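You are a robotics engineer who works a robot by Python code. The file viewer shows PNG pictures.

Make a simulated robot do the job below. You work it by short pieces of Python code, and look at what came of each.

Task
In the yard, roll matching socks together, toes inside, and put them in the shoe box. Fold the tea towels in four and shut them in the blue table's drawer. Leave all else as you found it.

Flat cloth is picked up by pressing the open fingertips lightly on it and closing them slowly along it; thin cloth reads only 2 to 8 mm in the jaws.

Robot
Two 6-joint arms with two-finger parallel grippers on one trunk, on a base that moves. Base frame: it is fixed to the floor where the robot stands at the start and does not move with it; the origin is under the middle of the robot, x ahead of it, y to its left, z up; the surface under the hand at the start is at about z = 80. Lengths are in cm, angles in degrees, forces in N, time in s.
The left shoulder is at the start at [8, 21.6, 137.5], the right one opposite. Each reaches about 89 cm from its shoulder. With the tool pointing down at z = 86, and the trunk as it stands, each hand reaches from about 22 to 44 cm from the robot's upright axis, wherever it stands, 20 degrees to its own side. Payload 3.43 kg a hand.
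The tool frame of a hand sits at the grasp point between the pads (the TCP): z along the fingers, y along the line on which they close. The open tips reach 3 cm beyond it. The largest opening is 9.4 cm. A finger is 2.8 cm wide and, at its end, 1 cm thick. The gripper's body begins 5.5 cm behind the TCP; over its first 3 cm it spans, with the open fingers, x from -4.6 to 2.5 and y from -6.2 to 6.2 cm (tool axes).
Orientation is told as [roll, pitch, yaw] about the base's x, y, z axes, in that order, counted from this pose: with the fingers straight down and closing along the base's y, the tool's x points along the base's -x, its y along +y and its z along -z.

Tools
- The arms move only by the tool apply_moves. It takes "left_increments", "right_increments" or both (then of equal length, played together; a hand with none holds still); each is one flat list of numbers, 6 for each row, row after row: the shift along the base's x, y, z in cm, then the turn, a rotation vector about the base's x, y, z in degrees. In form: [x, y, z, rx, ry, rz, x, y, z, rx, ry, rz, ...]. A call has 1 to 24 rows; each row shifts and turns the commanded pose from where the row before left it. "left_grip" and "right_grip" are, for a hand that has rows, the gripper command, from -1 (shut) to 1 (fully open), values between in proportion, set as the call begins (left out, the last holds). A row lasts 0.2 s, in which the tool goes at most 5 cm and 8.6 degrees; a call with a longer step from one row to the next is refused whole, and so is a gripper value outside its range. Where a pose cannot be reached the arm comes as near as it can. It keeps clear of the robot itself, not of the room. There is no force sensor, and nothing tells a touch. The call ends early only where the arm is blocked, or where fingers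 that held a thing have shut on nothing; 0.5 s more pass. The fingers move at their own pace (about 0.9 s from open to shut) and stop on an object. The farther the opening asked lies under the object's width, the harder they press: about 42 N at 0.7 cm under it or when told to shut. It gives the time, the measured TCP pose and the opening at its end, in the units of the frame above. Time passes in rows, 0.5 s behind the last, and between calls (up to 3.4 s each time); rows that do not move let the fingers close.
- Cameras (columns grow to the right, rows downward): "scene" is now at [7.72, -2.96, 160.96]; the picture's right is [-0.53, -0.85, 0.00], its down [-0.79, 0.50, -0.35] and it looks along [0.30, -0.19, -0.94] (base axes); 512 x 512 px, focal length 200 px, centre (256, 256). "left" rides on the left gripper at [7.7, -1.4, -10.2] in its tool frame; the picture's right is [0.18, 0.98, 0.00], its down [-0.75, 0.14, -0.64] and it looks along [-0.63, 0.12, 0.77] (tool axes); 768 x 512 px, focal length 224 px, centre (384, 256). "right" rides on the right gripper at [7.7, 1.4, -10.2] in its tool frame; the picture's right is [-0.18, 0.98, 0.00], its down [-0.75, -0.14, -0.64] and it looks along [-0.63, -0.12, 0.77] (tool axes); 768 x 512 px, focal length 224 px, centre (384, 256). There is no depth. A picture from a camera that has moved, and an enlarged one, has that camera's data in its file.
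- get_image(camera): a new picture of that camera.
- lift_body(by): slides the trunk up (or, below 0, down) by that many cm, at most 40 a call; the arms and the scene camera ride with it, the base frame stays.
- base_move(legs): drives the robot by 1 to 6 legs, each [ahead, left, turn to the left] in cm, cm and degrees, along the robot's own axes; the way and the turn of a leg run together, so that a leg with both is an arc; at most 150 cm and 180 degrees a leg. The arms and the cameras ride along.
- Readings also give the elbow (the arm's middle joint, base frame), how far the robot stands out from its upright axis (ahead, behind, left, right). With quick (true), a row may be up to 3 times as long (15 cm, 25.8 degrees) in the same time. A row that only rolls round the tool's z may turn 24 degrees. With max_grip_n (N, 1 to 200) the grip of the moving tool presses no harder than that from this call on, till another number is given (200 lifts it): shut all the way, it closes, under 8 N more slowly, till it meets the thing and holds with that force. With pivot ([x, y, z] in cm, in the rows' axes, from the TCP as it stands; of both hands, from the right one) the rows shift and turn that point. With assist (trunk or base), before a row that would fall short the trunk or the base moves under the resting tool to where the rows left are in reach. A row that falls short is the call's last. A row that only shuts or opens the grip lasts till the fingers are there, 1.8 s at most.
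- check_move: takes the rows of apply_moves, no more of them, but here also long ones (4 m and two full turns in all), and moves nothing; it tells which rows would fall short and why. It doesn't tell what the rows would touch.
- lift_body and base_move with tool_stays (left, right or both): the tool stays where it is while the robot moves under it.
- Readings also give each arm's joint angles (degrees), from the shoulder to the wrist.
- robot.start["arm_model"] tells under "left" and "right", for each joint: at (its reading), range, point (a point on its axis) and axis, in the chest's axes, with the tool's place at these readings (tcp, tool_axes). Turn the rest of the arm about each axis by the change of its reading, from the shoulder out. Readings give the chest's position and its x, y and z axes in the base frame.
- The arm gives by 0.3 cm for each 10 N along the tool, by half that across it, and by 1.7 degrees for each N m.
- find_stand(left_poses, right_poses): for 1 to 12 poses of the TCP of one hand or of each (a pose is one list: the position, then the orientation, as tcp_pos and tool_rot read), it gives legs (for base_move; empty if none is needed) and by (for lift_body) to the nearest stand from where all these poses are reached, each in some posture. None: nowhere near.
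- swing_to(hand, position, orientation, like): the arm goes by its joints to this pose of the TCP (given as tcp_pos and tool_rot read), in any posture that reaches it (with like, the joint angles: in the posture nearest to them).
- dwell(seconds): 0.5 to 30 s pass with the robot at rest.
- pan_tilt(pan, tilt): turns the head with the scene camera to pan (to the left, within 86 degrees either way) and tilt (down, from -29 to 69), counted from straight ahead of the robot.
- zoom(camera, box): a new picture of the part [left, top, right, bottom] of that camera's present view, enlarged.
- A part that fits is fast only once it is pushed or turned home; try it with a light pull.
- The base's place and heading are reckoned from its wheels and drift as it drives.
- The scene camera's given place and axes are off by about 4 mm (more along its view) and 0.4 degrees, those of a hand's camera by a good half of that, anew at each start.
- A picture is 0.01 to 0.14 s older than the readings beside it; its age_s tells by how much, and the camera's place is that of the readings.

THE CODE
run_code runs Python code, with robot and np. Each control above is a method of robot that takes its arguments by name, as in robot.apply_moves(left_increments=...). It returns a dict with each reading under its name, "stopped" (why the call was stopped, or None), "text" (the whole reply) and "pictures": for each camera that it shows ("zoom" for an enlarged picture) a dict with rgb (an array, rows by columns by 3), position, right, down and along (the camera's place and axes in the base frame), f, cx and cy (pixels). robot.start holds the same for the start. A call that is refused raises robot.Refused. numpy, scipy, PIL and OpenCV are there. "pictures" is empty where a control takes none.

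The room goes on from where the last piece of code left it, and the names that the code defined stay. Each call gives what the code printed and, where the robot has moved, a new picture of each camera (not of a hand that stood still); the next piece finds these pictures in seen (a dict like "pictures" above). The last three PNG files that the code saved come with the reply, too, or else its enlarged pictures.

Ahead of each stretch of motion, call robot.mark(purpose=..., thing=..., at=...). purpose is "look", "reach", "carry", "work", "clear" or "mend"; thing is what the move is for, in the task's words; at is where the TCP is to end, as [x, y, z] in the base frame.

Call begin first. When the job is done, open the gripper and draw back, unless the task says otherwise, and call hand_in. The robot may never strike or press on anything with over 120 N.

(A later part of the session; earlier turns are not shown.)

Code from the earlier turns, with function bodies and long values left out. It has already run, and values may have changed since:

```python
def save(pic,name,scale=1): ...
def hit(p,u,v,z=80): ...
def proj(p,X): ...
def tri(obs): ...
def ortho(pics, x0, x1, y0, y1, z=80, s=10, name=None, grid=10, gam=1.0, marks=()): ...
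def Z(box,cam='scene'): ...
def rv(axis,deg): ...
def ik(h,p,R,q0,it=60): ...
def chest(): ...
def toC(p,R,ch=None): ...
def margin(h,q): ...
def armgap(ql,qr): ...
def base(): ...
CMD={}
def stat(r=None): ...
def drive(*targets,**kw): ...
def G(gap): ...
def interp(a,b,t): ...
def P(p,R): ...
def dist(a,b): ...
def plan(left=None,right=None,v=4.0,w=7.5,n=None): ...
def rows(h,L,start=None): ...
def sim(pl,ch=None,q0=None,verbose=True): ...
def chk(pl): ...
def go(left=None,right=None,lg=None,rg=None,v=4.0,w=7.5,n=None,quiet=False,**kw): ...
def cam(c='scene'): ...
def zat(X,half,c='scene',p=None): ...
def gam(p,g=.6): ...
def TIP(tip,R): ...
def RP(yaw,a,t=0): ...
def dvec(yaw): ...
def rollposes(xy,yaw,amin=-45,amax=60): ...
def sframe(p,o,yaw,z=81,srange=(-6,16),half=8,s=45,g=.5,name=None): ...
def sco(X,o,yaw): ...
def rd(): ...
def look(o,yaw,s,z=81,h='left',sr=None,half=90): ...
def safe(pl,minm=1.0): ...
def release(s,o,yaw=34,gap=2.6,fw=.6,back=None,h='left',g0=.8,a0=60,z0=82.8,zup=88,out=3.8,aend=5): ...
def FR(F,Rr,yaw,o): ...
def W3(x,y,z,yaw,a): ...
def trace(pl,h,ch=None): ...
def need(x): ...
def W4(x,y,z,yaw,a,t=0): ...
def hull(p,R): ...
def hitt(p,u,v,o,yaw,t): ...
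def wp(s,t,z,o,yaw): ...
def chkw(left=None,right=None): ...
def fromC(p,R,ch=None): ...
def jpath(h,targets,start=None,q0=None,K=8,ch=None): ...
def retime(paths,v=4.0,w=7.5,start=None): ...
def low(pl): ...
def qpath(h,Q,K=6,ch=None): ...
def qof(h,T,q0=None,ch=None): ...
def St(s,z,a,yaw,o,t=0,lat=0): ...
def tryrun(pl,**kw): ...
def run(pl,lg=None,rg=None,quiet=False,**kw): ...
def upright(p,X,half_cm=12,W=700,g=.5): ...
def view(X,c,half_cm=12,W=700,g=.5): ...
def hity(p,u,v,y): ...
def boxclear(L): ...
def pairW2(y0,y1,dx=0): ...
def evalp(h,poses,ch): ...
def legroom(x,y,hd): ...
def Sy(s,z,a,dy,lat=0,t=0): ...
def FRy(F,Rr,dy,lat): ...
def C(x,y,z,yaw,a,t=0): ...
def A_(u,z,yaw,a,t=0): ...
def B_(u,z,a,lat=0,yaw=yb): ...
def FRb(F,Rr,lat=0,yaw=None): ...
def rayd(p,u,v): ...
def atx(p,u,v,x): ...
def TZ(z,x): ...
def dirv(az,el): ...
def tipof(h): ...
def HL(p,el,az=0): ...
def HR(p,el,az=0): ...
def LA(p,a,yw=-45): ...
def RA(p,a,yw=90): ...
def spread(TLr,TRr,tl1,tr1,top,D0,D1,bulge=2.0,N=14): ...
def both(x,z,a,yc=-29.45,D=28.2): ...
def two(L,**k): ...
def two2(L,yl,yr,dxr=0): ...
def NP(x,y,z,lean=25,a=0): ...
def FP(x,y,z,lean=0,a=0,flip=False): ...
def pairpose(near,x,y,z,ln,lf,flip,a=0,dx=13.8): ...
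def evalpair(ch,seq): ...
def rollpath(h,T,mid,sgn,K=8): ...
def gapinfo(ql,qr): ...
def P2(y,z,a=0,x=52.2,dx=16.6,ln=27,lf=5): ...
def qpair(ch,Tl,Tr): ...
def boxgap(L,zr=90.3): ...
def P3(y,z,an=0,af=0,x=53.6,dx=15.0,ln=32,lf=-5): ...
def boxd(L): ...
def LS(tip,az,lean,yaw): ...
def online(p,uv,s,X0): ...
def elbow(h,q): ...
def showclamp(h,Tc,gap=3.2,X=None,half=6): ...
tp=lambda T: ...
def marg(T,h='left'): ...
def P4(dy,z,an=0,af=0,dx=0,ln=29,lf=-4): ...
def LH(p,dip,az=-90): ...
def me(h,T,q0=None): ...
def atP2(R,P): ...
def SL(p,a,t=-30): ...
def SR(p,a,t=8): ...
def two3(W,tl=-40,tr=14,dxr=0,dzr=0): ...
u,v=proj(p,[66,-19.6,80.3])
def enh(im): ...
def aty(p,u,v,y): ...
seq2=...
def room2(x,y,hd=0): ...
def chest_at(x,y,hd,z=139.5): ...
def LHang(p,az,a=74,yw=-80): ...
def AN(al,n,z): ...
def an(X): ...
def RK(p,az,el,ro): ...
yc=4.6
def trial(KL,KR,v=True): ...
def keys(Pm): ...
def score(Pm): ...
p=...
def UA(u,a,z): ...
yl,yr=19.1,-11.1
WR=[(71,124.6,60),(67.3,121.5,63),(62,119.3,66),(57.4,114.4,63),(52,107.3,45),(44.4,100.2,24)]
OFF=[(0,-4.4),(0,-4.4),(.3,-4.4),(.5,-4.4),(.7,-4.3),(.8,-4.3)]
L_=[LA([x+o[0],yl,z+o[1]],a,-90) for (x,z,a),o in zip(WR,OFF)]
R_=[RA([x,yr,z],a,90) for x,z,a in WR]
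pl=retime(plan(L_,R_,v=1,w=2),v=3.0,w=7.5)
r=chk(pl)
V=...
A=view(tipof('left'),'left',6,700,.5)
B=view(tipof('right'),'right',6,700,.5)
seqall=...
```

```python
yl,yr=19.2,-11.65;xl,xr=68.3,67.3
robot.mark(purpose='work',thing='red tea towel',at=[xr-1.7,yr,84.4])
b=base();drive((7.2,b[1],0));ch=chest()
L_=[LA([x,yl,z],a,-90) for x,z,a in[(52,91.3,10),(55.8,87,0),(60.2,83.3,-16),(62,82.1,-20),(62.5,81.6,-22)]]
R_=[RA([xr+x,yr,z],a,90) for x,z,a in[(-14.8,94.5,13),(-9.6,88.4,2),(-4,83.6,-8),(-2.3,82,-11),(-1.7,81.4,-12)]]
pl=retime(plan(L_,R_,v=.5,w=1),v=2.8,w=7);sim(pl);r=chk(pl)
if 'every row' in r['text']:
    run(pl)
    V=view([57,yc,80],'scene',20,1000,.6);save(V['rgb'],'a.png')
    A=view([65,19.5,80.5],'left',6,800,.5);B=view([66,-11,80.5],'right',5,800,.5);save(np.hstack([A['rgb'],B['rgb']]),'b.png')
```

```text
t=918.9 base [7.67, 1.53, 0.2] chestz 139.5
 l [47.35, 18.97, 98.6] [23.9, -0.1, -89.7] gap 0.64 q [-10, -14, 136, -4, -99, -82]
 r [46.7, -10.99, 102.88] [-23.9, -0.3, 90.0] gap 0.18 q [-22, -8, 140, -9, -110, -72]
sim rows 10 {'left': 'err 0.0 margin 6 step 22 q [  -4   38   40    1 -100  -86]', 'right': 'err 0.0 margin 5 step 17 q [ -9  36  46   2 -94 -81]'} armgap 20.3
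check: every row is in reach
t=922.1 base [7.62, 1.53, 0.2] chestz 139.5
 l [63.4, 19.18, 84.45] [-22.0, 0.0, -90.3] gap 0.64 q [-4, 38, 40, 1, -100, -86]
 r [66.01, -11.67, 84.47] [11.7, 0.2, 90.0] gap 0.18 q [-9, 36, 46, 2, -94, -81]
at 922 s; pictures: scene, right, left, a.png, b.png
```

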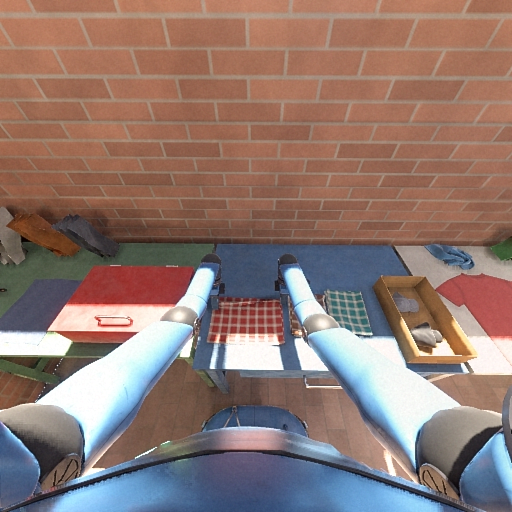

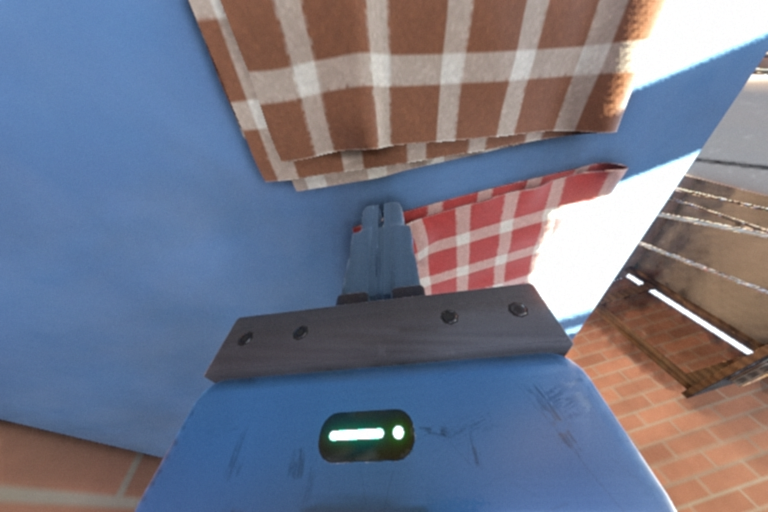

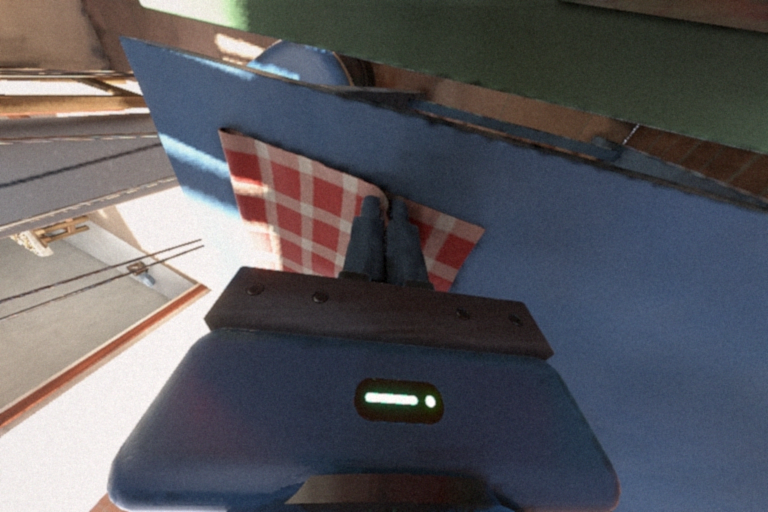

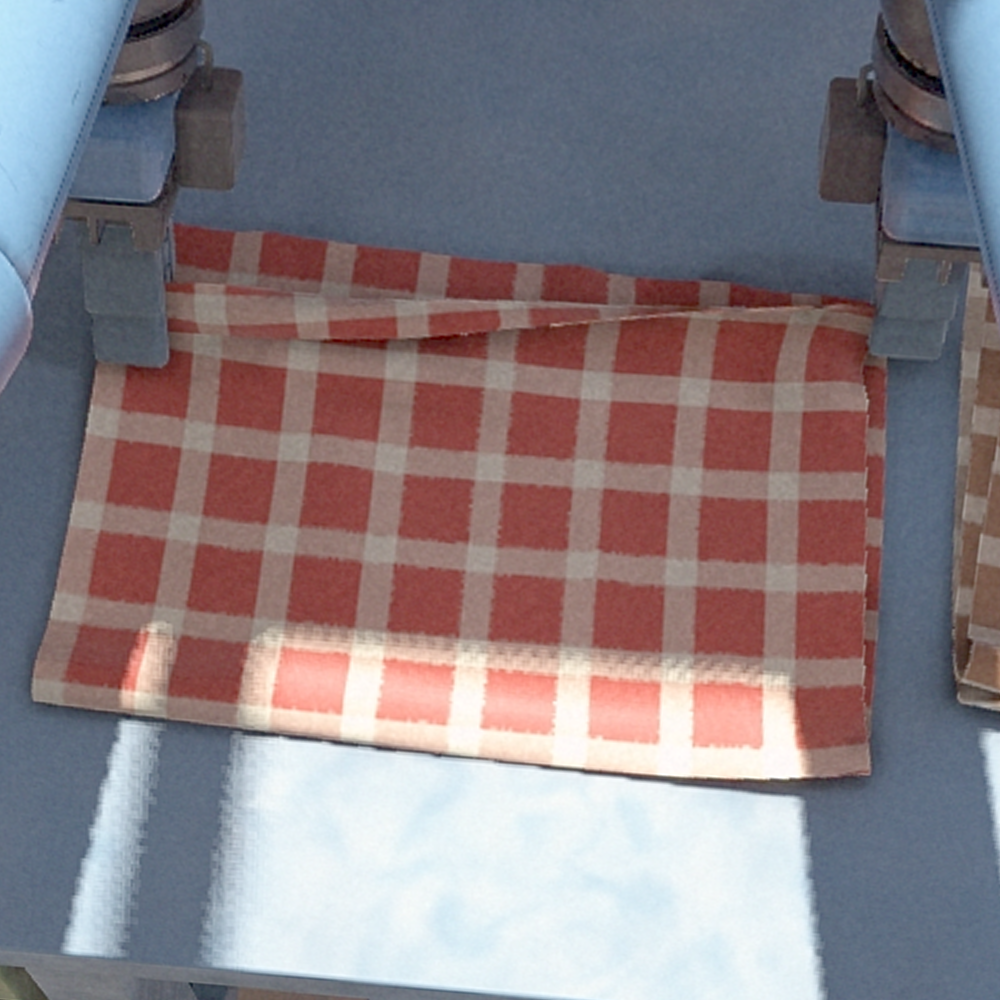

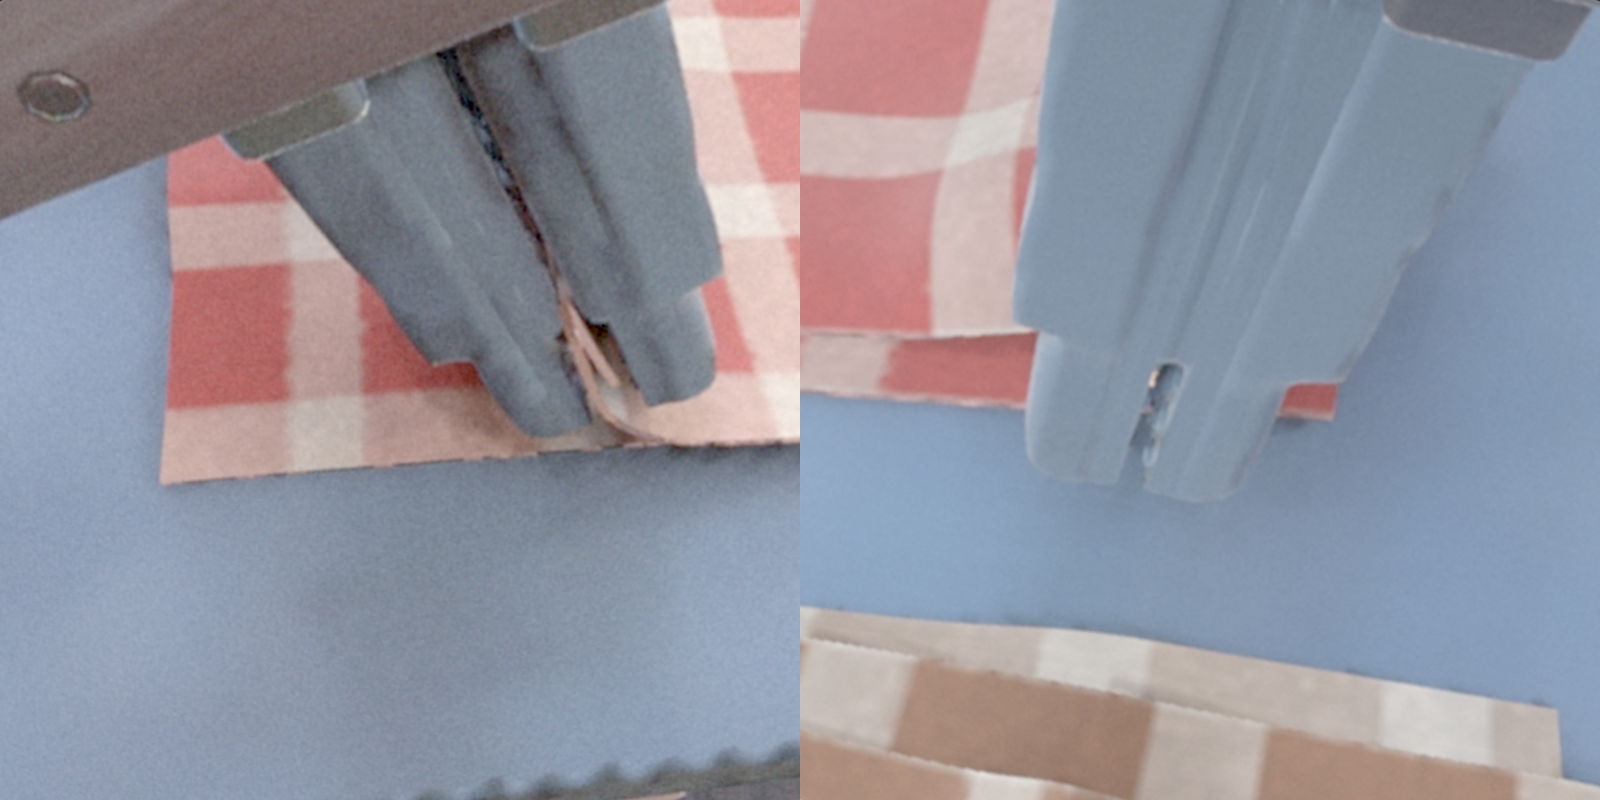

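```python
import inspect
stat()
```

```text
t=922.1 base [7.62, 1.53, 0.2] chestz 139.5
 l [63.4, 19.18, 84.45] [-22.0, 0.0, -90.3] gap 0.64 q [-4, 38, 40, 1, -100, -86]
 r [66.01, -11.67, 84.47] [11.7, 0.2, 90.0] gap 0.18 q [-9, 36, 46, 2, -94, -81]
at 922 s; pictures: none, as the robot has not moved
```

```python
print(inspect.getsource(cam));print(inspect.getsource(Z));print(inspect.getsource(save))
a=view([62,15,81],'left',12,640);b=view([65,-9,81],'right',12,640)
save(np.hstack([a,b]),'a.png')
p=cam('scene');u=proj(p,[58,4,80]);zp=Z([u[0]-75,u[1]-75,u[0]+75,u[1]+75],'scene')
o=ortho([p,zp],35,80,-25,28,z=80.5,s=16,name='b.png',grid=5,gam=.7)
```

```text
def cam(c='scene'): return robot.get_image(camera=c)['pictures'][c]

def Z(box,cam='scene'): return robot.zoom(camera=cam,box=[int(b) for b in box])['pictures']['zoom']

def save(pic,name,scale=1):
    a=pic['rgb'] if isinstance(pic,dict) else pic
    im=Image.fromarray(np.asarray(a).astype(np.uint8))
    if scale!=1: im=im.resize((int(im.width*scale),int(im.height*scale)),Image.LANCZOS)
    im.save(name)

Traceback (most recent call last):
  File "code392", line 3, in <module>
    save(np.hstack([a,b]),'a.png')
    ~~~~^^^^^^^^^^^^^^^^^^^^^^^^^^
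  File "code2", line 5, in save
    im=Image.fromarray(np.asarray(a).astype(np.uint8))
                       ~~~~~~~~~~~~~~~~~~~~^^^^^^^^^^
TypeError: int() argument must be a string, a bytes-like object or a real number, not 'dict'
at 922 s; pictures: 1783_zoom.png, 1785_zoom.png
```

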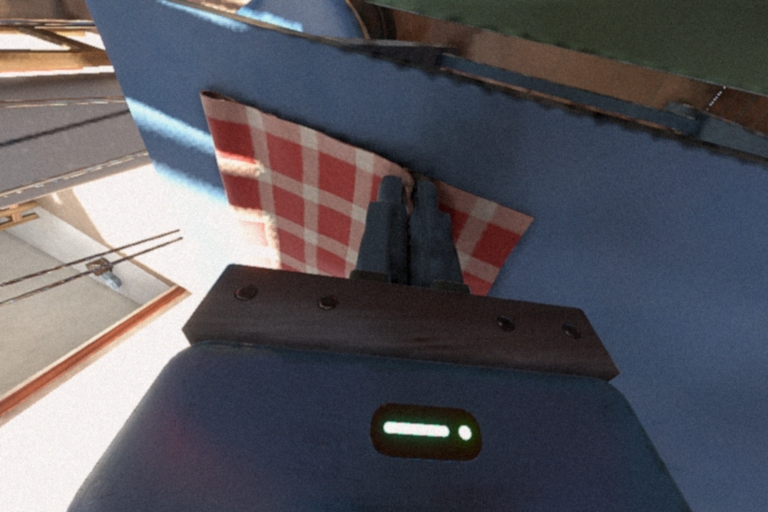

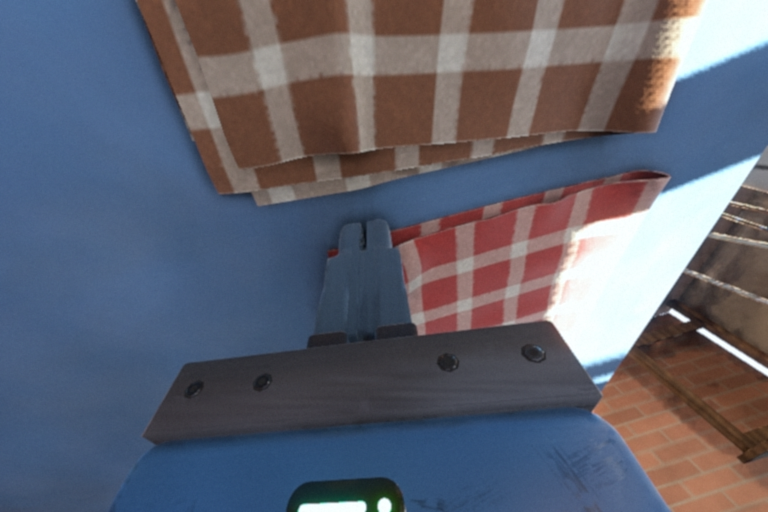

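```python
p=cam('scene');u=proj(p,[58,4,80]);zp=Z([u[0]-70,u[1]-70,u[0]+70,u[1]+70],'scene')
save(gam(zp['rgb'],.7) if False else zp,'a.png',1.6)
o=ortho([p,zp],35,80,-25,28,z=80.5,s=16,name='b.png',grid=5,gam=.7)
```

```text
at 922 s; pictures: a.png, b.png
```

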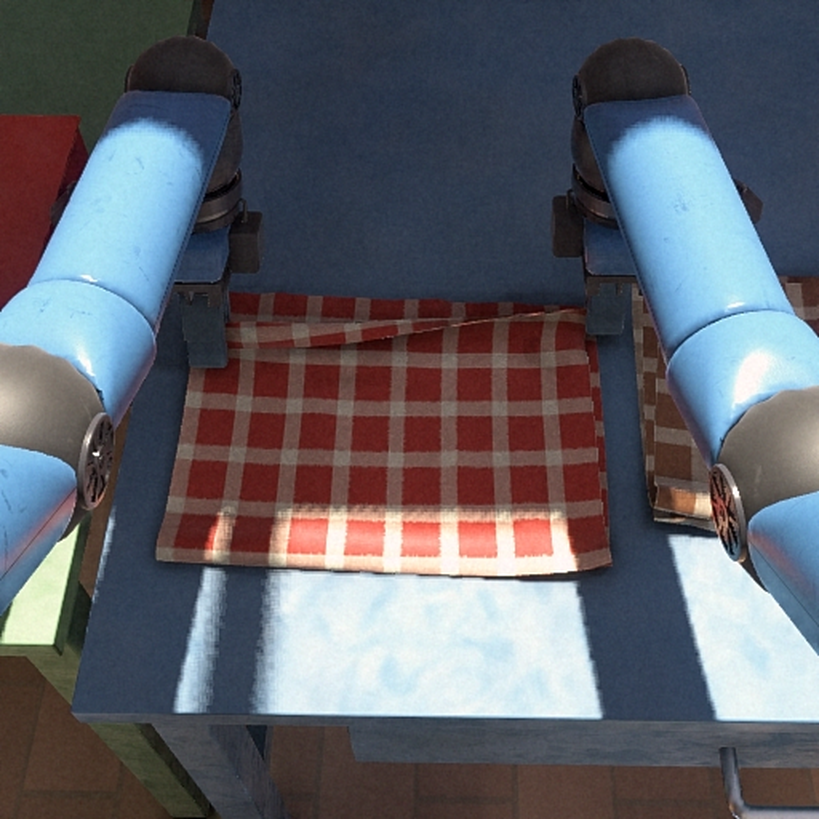

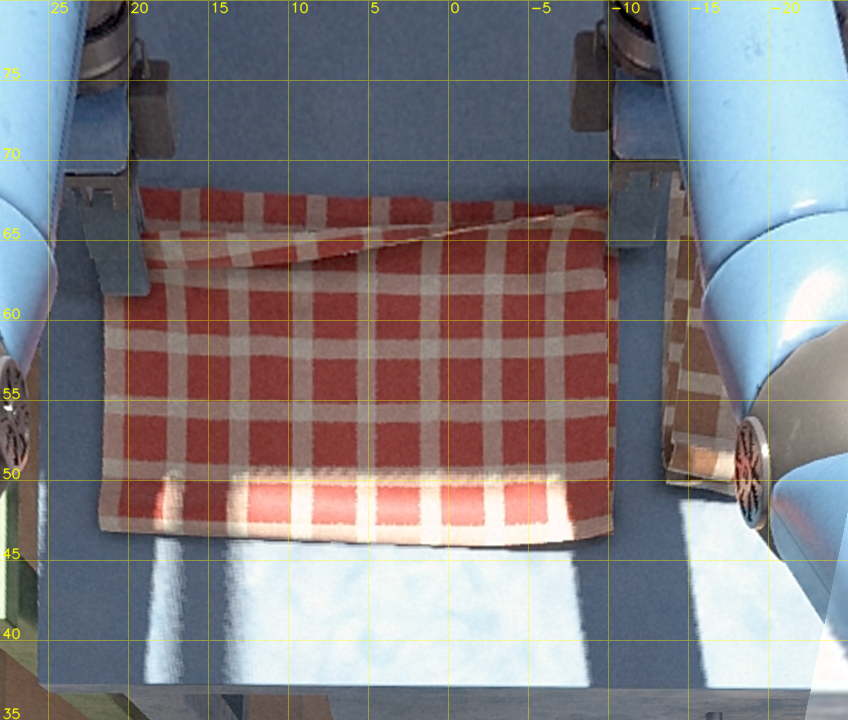

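```python
print(tipof('left'),tipof('right'),CMD['left'][1].round(2),CMD['right'][1].round(2))
robot.mark(purpose='clear',thing='red tea towel',at=[69.5,19.2,89])
RL=CMD['left'][1];RR=CMD['right'][1]
pl=plan([TIP([62.6,19.2,81.5],RL)],[TIP([65.7,-12.1,81.3],RR)],v=1,n=[2])
run(pl,quiet=True)
pl=plan([TIP([62.9,19.2,81.5],RL),TIP([65.5,19.2,81.4],RL),TIP([68.6,19.2,81.5],RL),TIP([69.3,19.0,86],RL)],
        [TIP([65.8,-12.1,81.4],RR),TIP([67.0,-12.1,81.7],RR),TIP([68.2,-12.0,82.4],RR),TIP([68.0,-11.5,86],RR)],v=[2,1.4,1.4,2.5],n=[3,0,0,0])
print(low(pl));chk(pl)
run(pl,lg=1.8,rg=1.8)
p=cam('scene');u=proj(p,[58,4,80]);zp=Z([u[0]-70,u[1]-70,u[0]+70,u[1]+70],'scene')
o=ortho([p,zp],35,80,-25,28,z=80.5,s=16,name='b.png',grid=5,gam=.7)
```

```text
[62.5 19.2 81.6] [ 65.6  -11.65  81.4 ] [[-0.    0.93 -0.37]
 [ 1.    0.   -0.  ]
 [ 0.   -0.37 -0.93]] [[-0.   -0.98 -0.21]
 [-1.    0.   -0.  ]
 [ 0.    0.21 -0.98]]
{'left': (np.float64(87.0), np.float64(81.4)), 'right': (np.float64(88.4), np.float64(81.3))}
check: left hand would fall short: row 5, 6, 7, 8 (row 5: the arm is stretched; short by 0.7 cm and 0.0 degrees; the last pose is in reach with the trunk moved by -5.0 cm; with assist the robot looks for a place from which the rows are in reach)
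OFF {'left': (6.44, 0.32), 'right': (4.43, 0.22)}
t=925.1 base [7.63, 1.53, 0.2] chestz 139.3
 l [65.79, 19.19, 84.32] [-21.9, 0.0, -90.3] gap 1.83 q [-4, 54, 10, 1, -86, -87]
 r [67.37, -12.05, 84.72] [11.8, 0.1, 90.0] gap 1.76 q [-8, 40, 41, 2, -92, -82]
Traceback (most recent call last):
  File "code394", line 9, in <module>
    run(pl,lg=1.8,rg=1.8)
    ~~~^^^^^^^^^^^^^^^^^^
  File "code81", line 14, in run
    print('OFF',off);stat(r);sync(pl.keys());raise RuntimeError('stopped')
                                             ^^^^^^^^^^^^^^^^^^^^^^^^^^^^^
RuntimeError: stopped
at 925 s; pictures: scene, right, left
```

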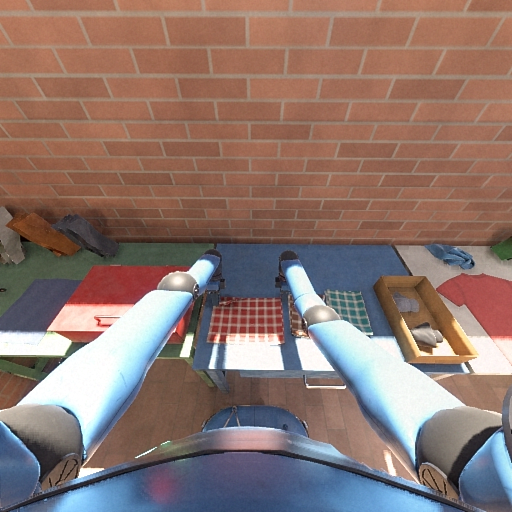

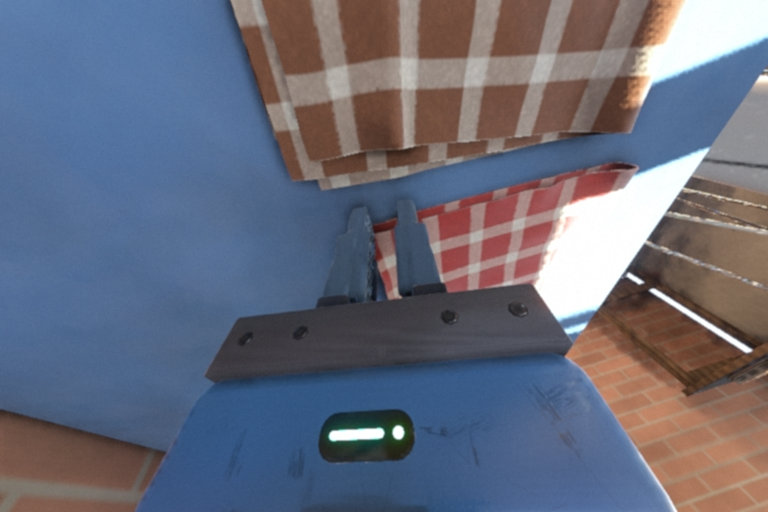

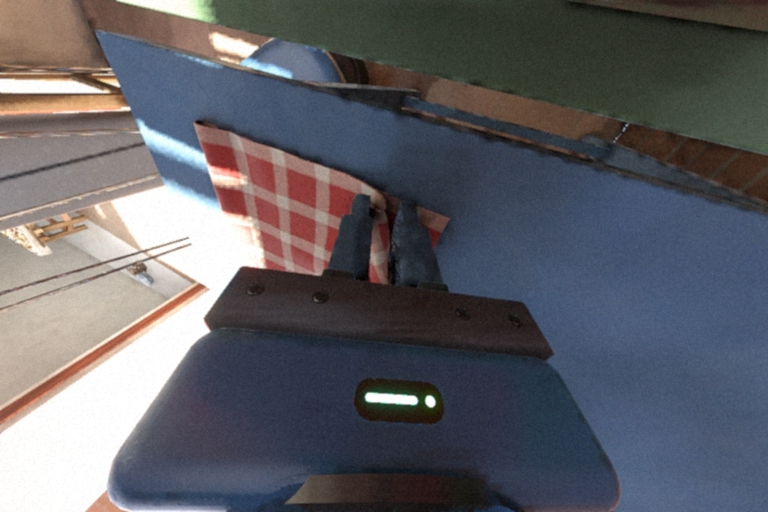

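```python
p=cam('scene');u=proj(p,[58,4,80]);zp=Z([u[0]-70,u[1]-70,u[0]+70,u[1]+70],'scene')
o=ortho([p,zp],35,80,-25,28,z=80.5,s=16,name='b.png',grid=5,gam=.7)
a=view([65,19,81],'left',6,640);b=view([66,-10,81],'right',6,640)
save(np.hstack([a['rgb'],b['rgb']]),'a.png')
print(tipof('left'),tipof('right'))
Yv=np.array([0,1.,0])
def tl(a): return rv(Yv,-a)@RL
print(tl(22).round(2))
pl=plan([TIP([66.5,19.2,81.45],tl(10)),TIP([69,19.2,81.5],tl(22)),TIP([69.8,19.0,86],tl(26))],
        [TIP([67.6,-12.1,82.0],RR),TIP([68.4,-12.0,82.8],RR),TIP([68.0,-11.5,86],RR)],v=[1.4,1.4,2.5],w=6)
print(low(pl));chk(pl)
```

```text
[64.67105199 19.19585885 81.53649124] [ 66.75651184 -12.05512534  81.78340231]
[[-0.  1.  0.]
 [ 1.  0. -0.]
 [-0. -0. -1.]]
{'left': (np.float64(87.8), np.float64(81.4)), 'right': (np.float64(88.9), np.float64(81.9))}
check: every row is in reach
at 925 s; pictures: scene, b.png, a.png
```

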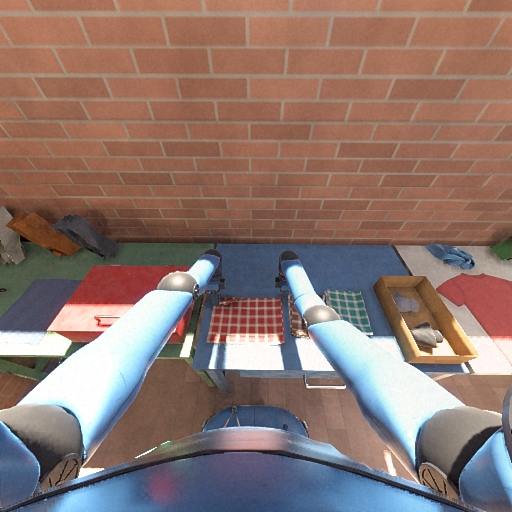

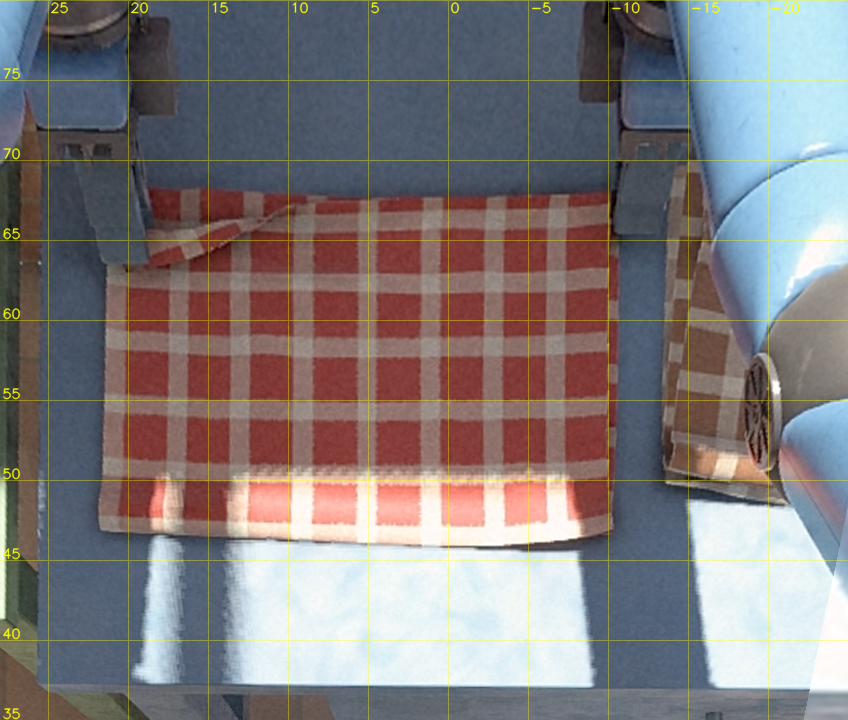

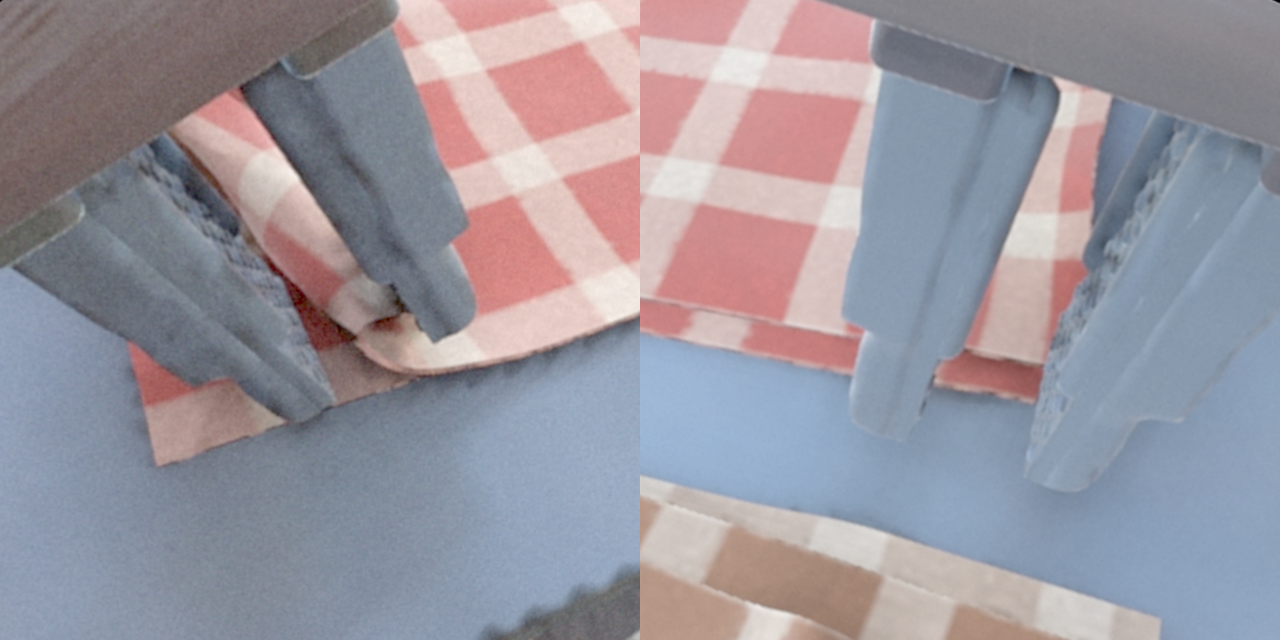

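```python
run(pl)
p=cam('scene');u=proj(p,[58,4,80]);zp=Z([u[0]-70,u[1]-70,u[0]+70,u[1]+70],'scene')
o=ortho([p,zp],35,80,-25,28,z=80.5,s=16,name='b.png',grid=5,gam=.7)
a=view([66,17,81],'left',8,640);b=view([66,-10,81],'right',8,640)
save(np.hstack([a['rgb'],b['rgb']]),'a.png')
```

```text
t=927.2 base [7.62, 1.53, 0.2] chestz 139.5
 l [69.6, 18.98, 89.03] [4.1, 0.1, -89.8] gap 1.83 q [-4, 29, 67, 0, -92, -86]
 r [68.7, -11.51, 88.93] [12.3, 0.1, 90.0] gap 1.76 q [-9, 41, 45, 2, -99, -81]
at 927 s; pictures: scene, right, left, b.png, a.png
```

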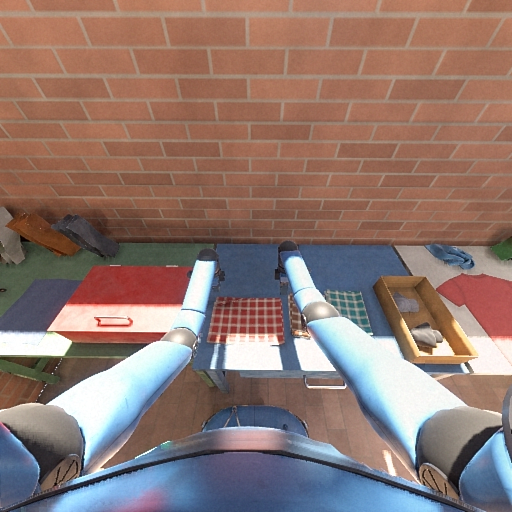

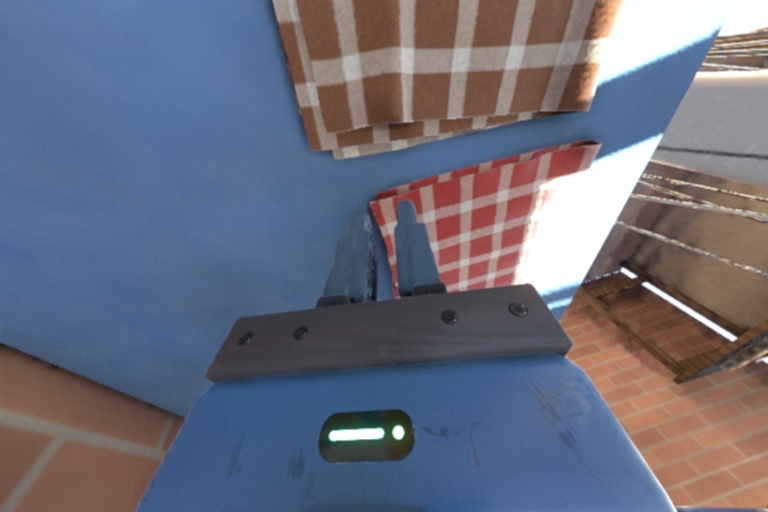

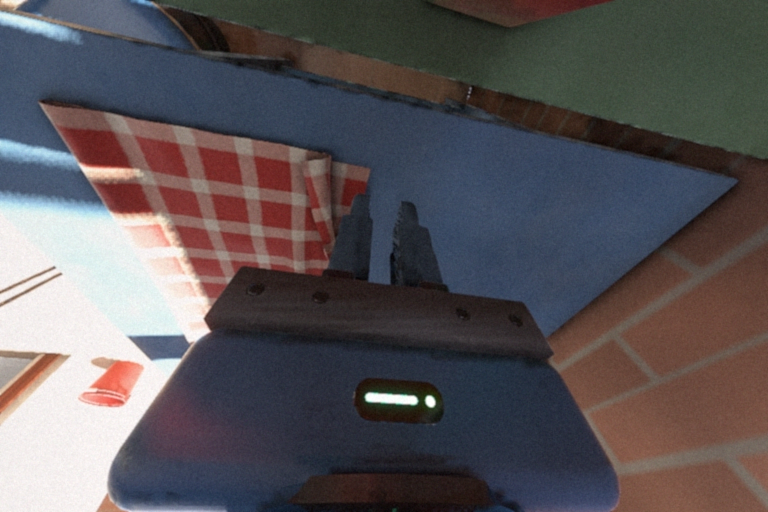

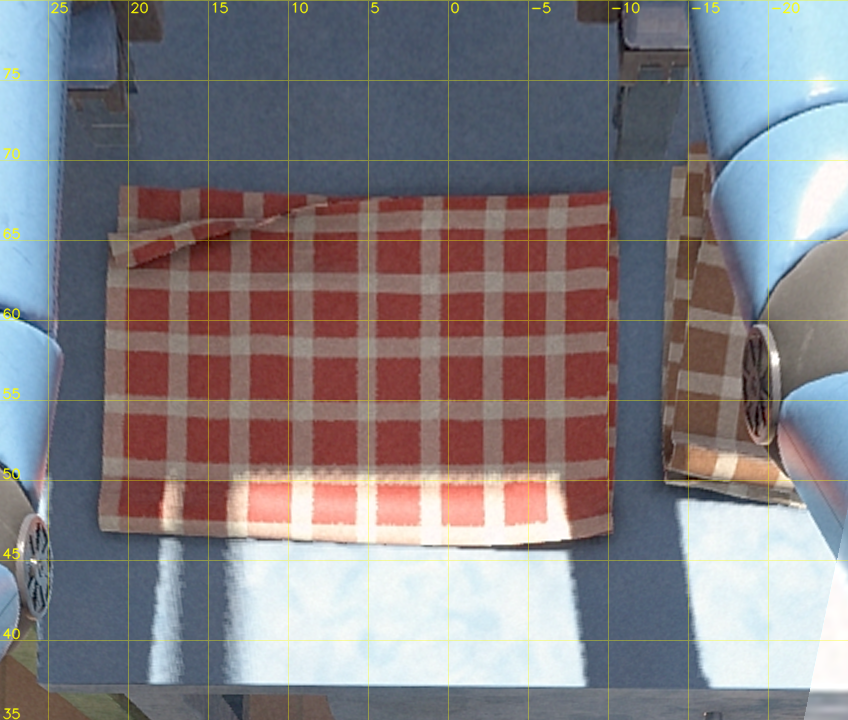

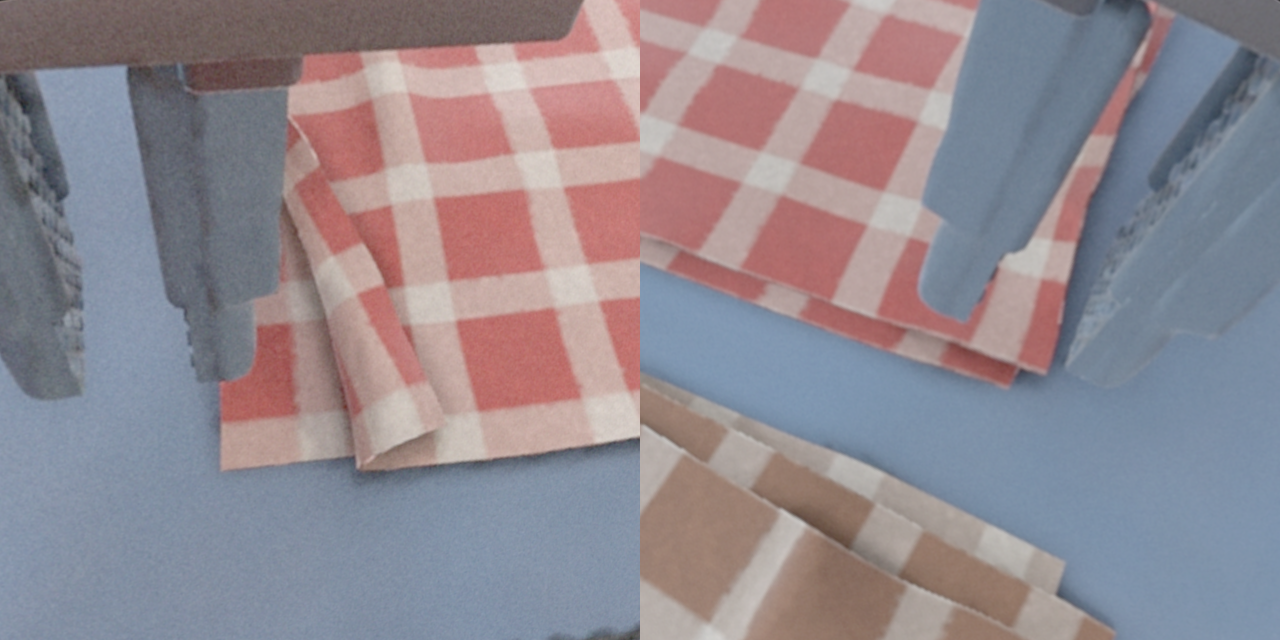

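```python
a=view([65,18,80.8],'left',5,800,g=.7);s=view([65,18,80.8],'scene',5,800,g=.7)
save(np.hstack([a['rgb'],s['rgb']]),'a.png')
```

```text
at 927 s; pictures: a.png
```

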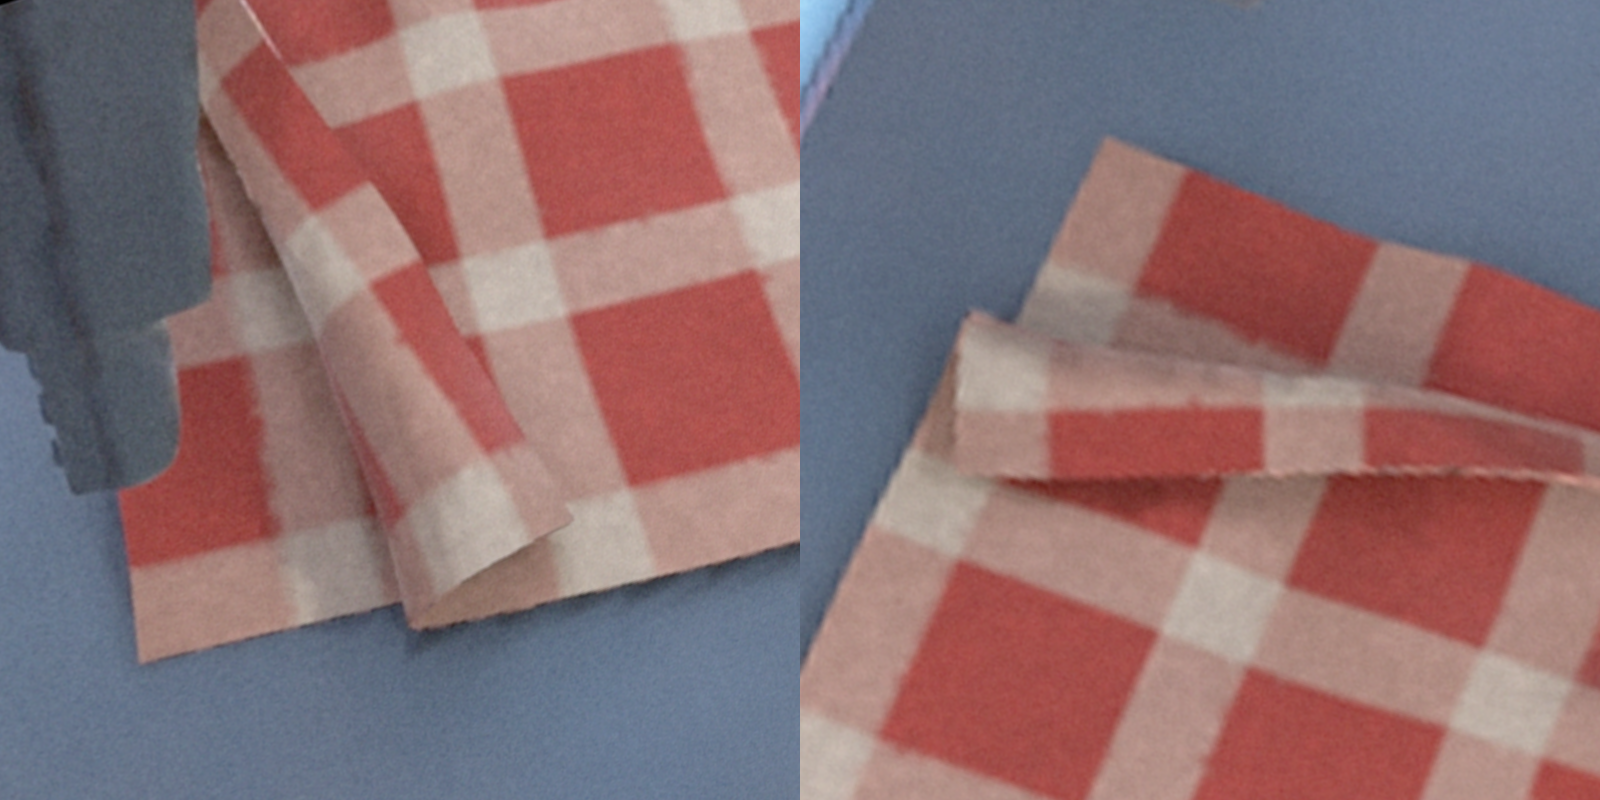

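```python
for n,(u1,v1),(u2,v2) in [('low corner',(140,662),(1108,137)),('crease end',(413,628),(972,311)),('flap corner',(572,520),(958,472)),('flap e1',(526,446),(1052,479)),('flap e2',(418,258),(1266,474)),('flap e3',(372,182),(1366,470)),('flat',(634,488),(962,556))]:
    X,e=tri([(a,u1,v1),(s,u2-800,v2)]);print(n,X.round(2),e, hit(a,u1,v1,80.3).round(2),hit(s,u2-800,v2,80.3).round(2))
```

```text
low corner [68.71 20.41 80.31] [0.19, 0.19] [68.85 20.27 80.3 ] [68.55 20.53 80.3 ]
crease end [65.51 21.02 80.62] [0.22, 0.22] [65.61 20.74 80.3 ] [65.53 21.26 80.3 ]
flap corner [63.26 20.3  80.68] [0.27, 0.27] [63.33 19.94 80.3 ] [63.27 20.59 80.3 ]
flap e1 [63.52 19.2  80.73] [0.24, 0.24] [63.57 18.82 80.3 ] [63.57 19.45 80.3 ]
flap e2 [64.16 16.61 81.39] [0.24, 0.24] [64.12 15.78 80.3 ] [64.55 16.96 80.3 ]
flap e3 [64.47 15.46 81.62] [0.2, 0.2] [64.39 14.43 80.3 ] [65.02 15.8  80.3 ]
flat [62.32 19.94 80.31] [0.24, 0.24] [62.45 19.74 80.3 ] [62.16 20.12 80.3 ]
at 927 s; pictures: none, as the robot has not moved
```

```python
robot.mark(purpose='mend',thing='red tea towel (turned-over corner)',at=[70,19,88])
Rm=tl(22+15);off=np.array([2.17,0,.58])
W=[TIP([65.4,16.4,85],Rm),TIP(np.array([62.7,15.9,80.87])+off,Rm),TIP(np.array([65,16.6,80.85])+off,Rm),TIP(np.array([66.6,17.9,80.9])+off,Rm),TIP(np.array([68.7,19,81.0])+off,Rm),TIP([70.5,18,86],tl(22+8))]
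pl=plan(W,v=[3,2,1.0,1.0,1.2,2.5],w=6)
print(low(pl));r=chk(pl)
if 'every row' in r['text']:
    run(pl,lg=4.5)
    p=cam('scene');u=proj(p,[58,4,80]);zp=Z([u[0]-70,u[1]-70,u[0]+70,u[1]+70],'scene')
    o=ortho([p,zp],35,80,-25,28,z=80.3,s=16,name='b.png',grid=5,gam=.7)
```

```text
{'left': (np.float64(88.0), np.float64(81.4))}
check: every row is in reach
t=930.4 base [7.62, 1.52, 0.2] chestz 139.5
 l [70.04, 17.91, 89.03] [8.0, -0.2, -89.7] gap 4.53 q [-6, 27, 70, -1, -89, -84]
 r [68.68, -11.54, 88.92] [12.3, 0.1, 90.0] gap 1.76 q [-9, 41, 45, 2, -98, -81]
at 930 s; pictures: scene, left, b.png
```

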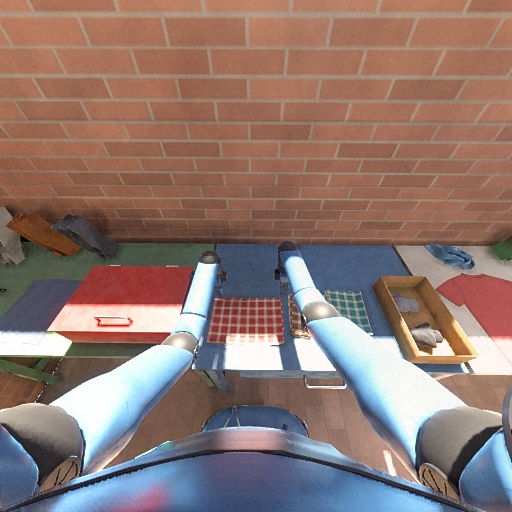

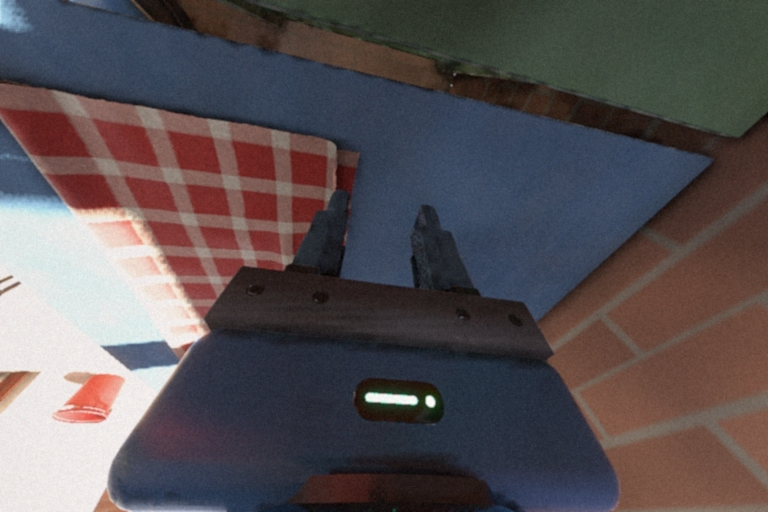

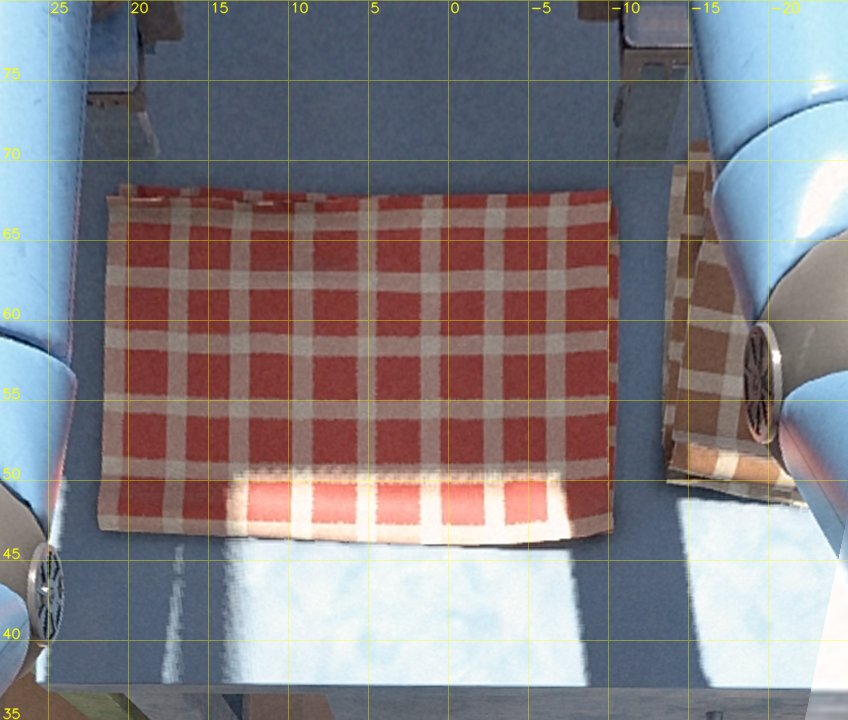

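```python
a=view([66.5,17,80.8],'left',6,800,g=.7);s=view([66.5,17,80.8],'scene',6,800,g=.7)
save(np.hstack([a['rgb'],s['rgb']]),'a.png')
pl_=cam('left');pr_=cam('right')
o1=ortho([pl_],42,72,0,25,z=80.3,s=24,grid=5,gam=.7);o2=ortho([pr_],42,72,-20,5,z=80.3,s=24,grid=5,gam=.7)
save(np.hstack([o1,o2]),'b.png')
```

```text
at 930 s; pictures: a.png, b.png
```

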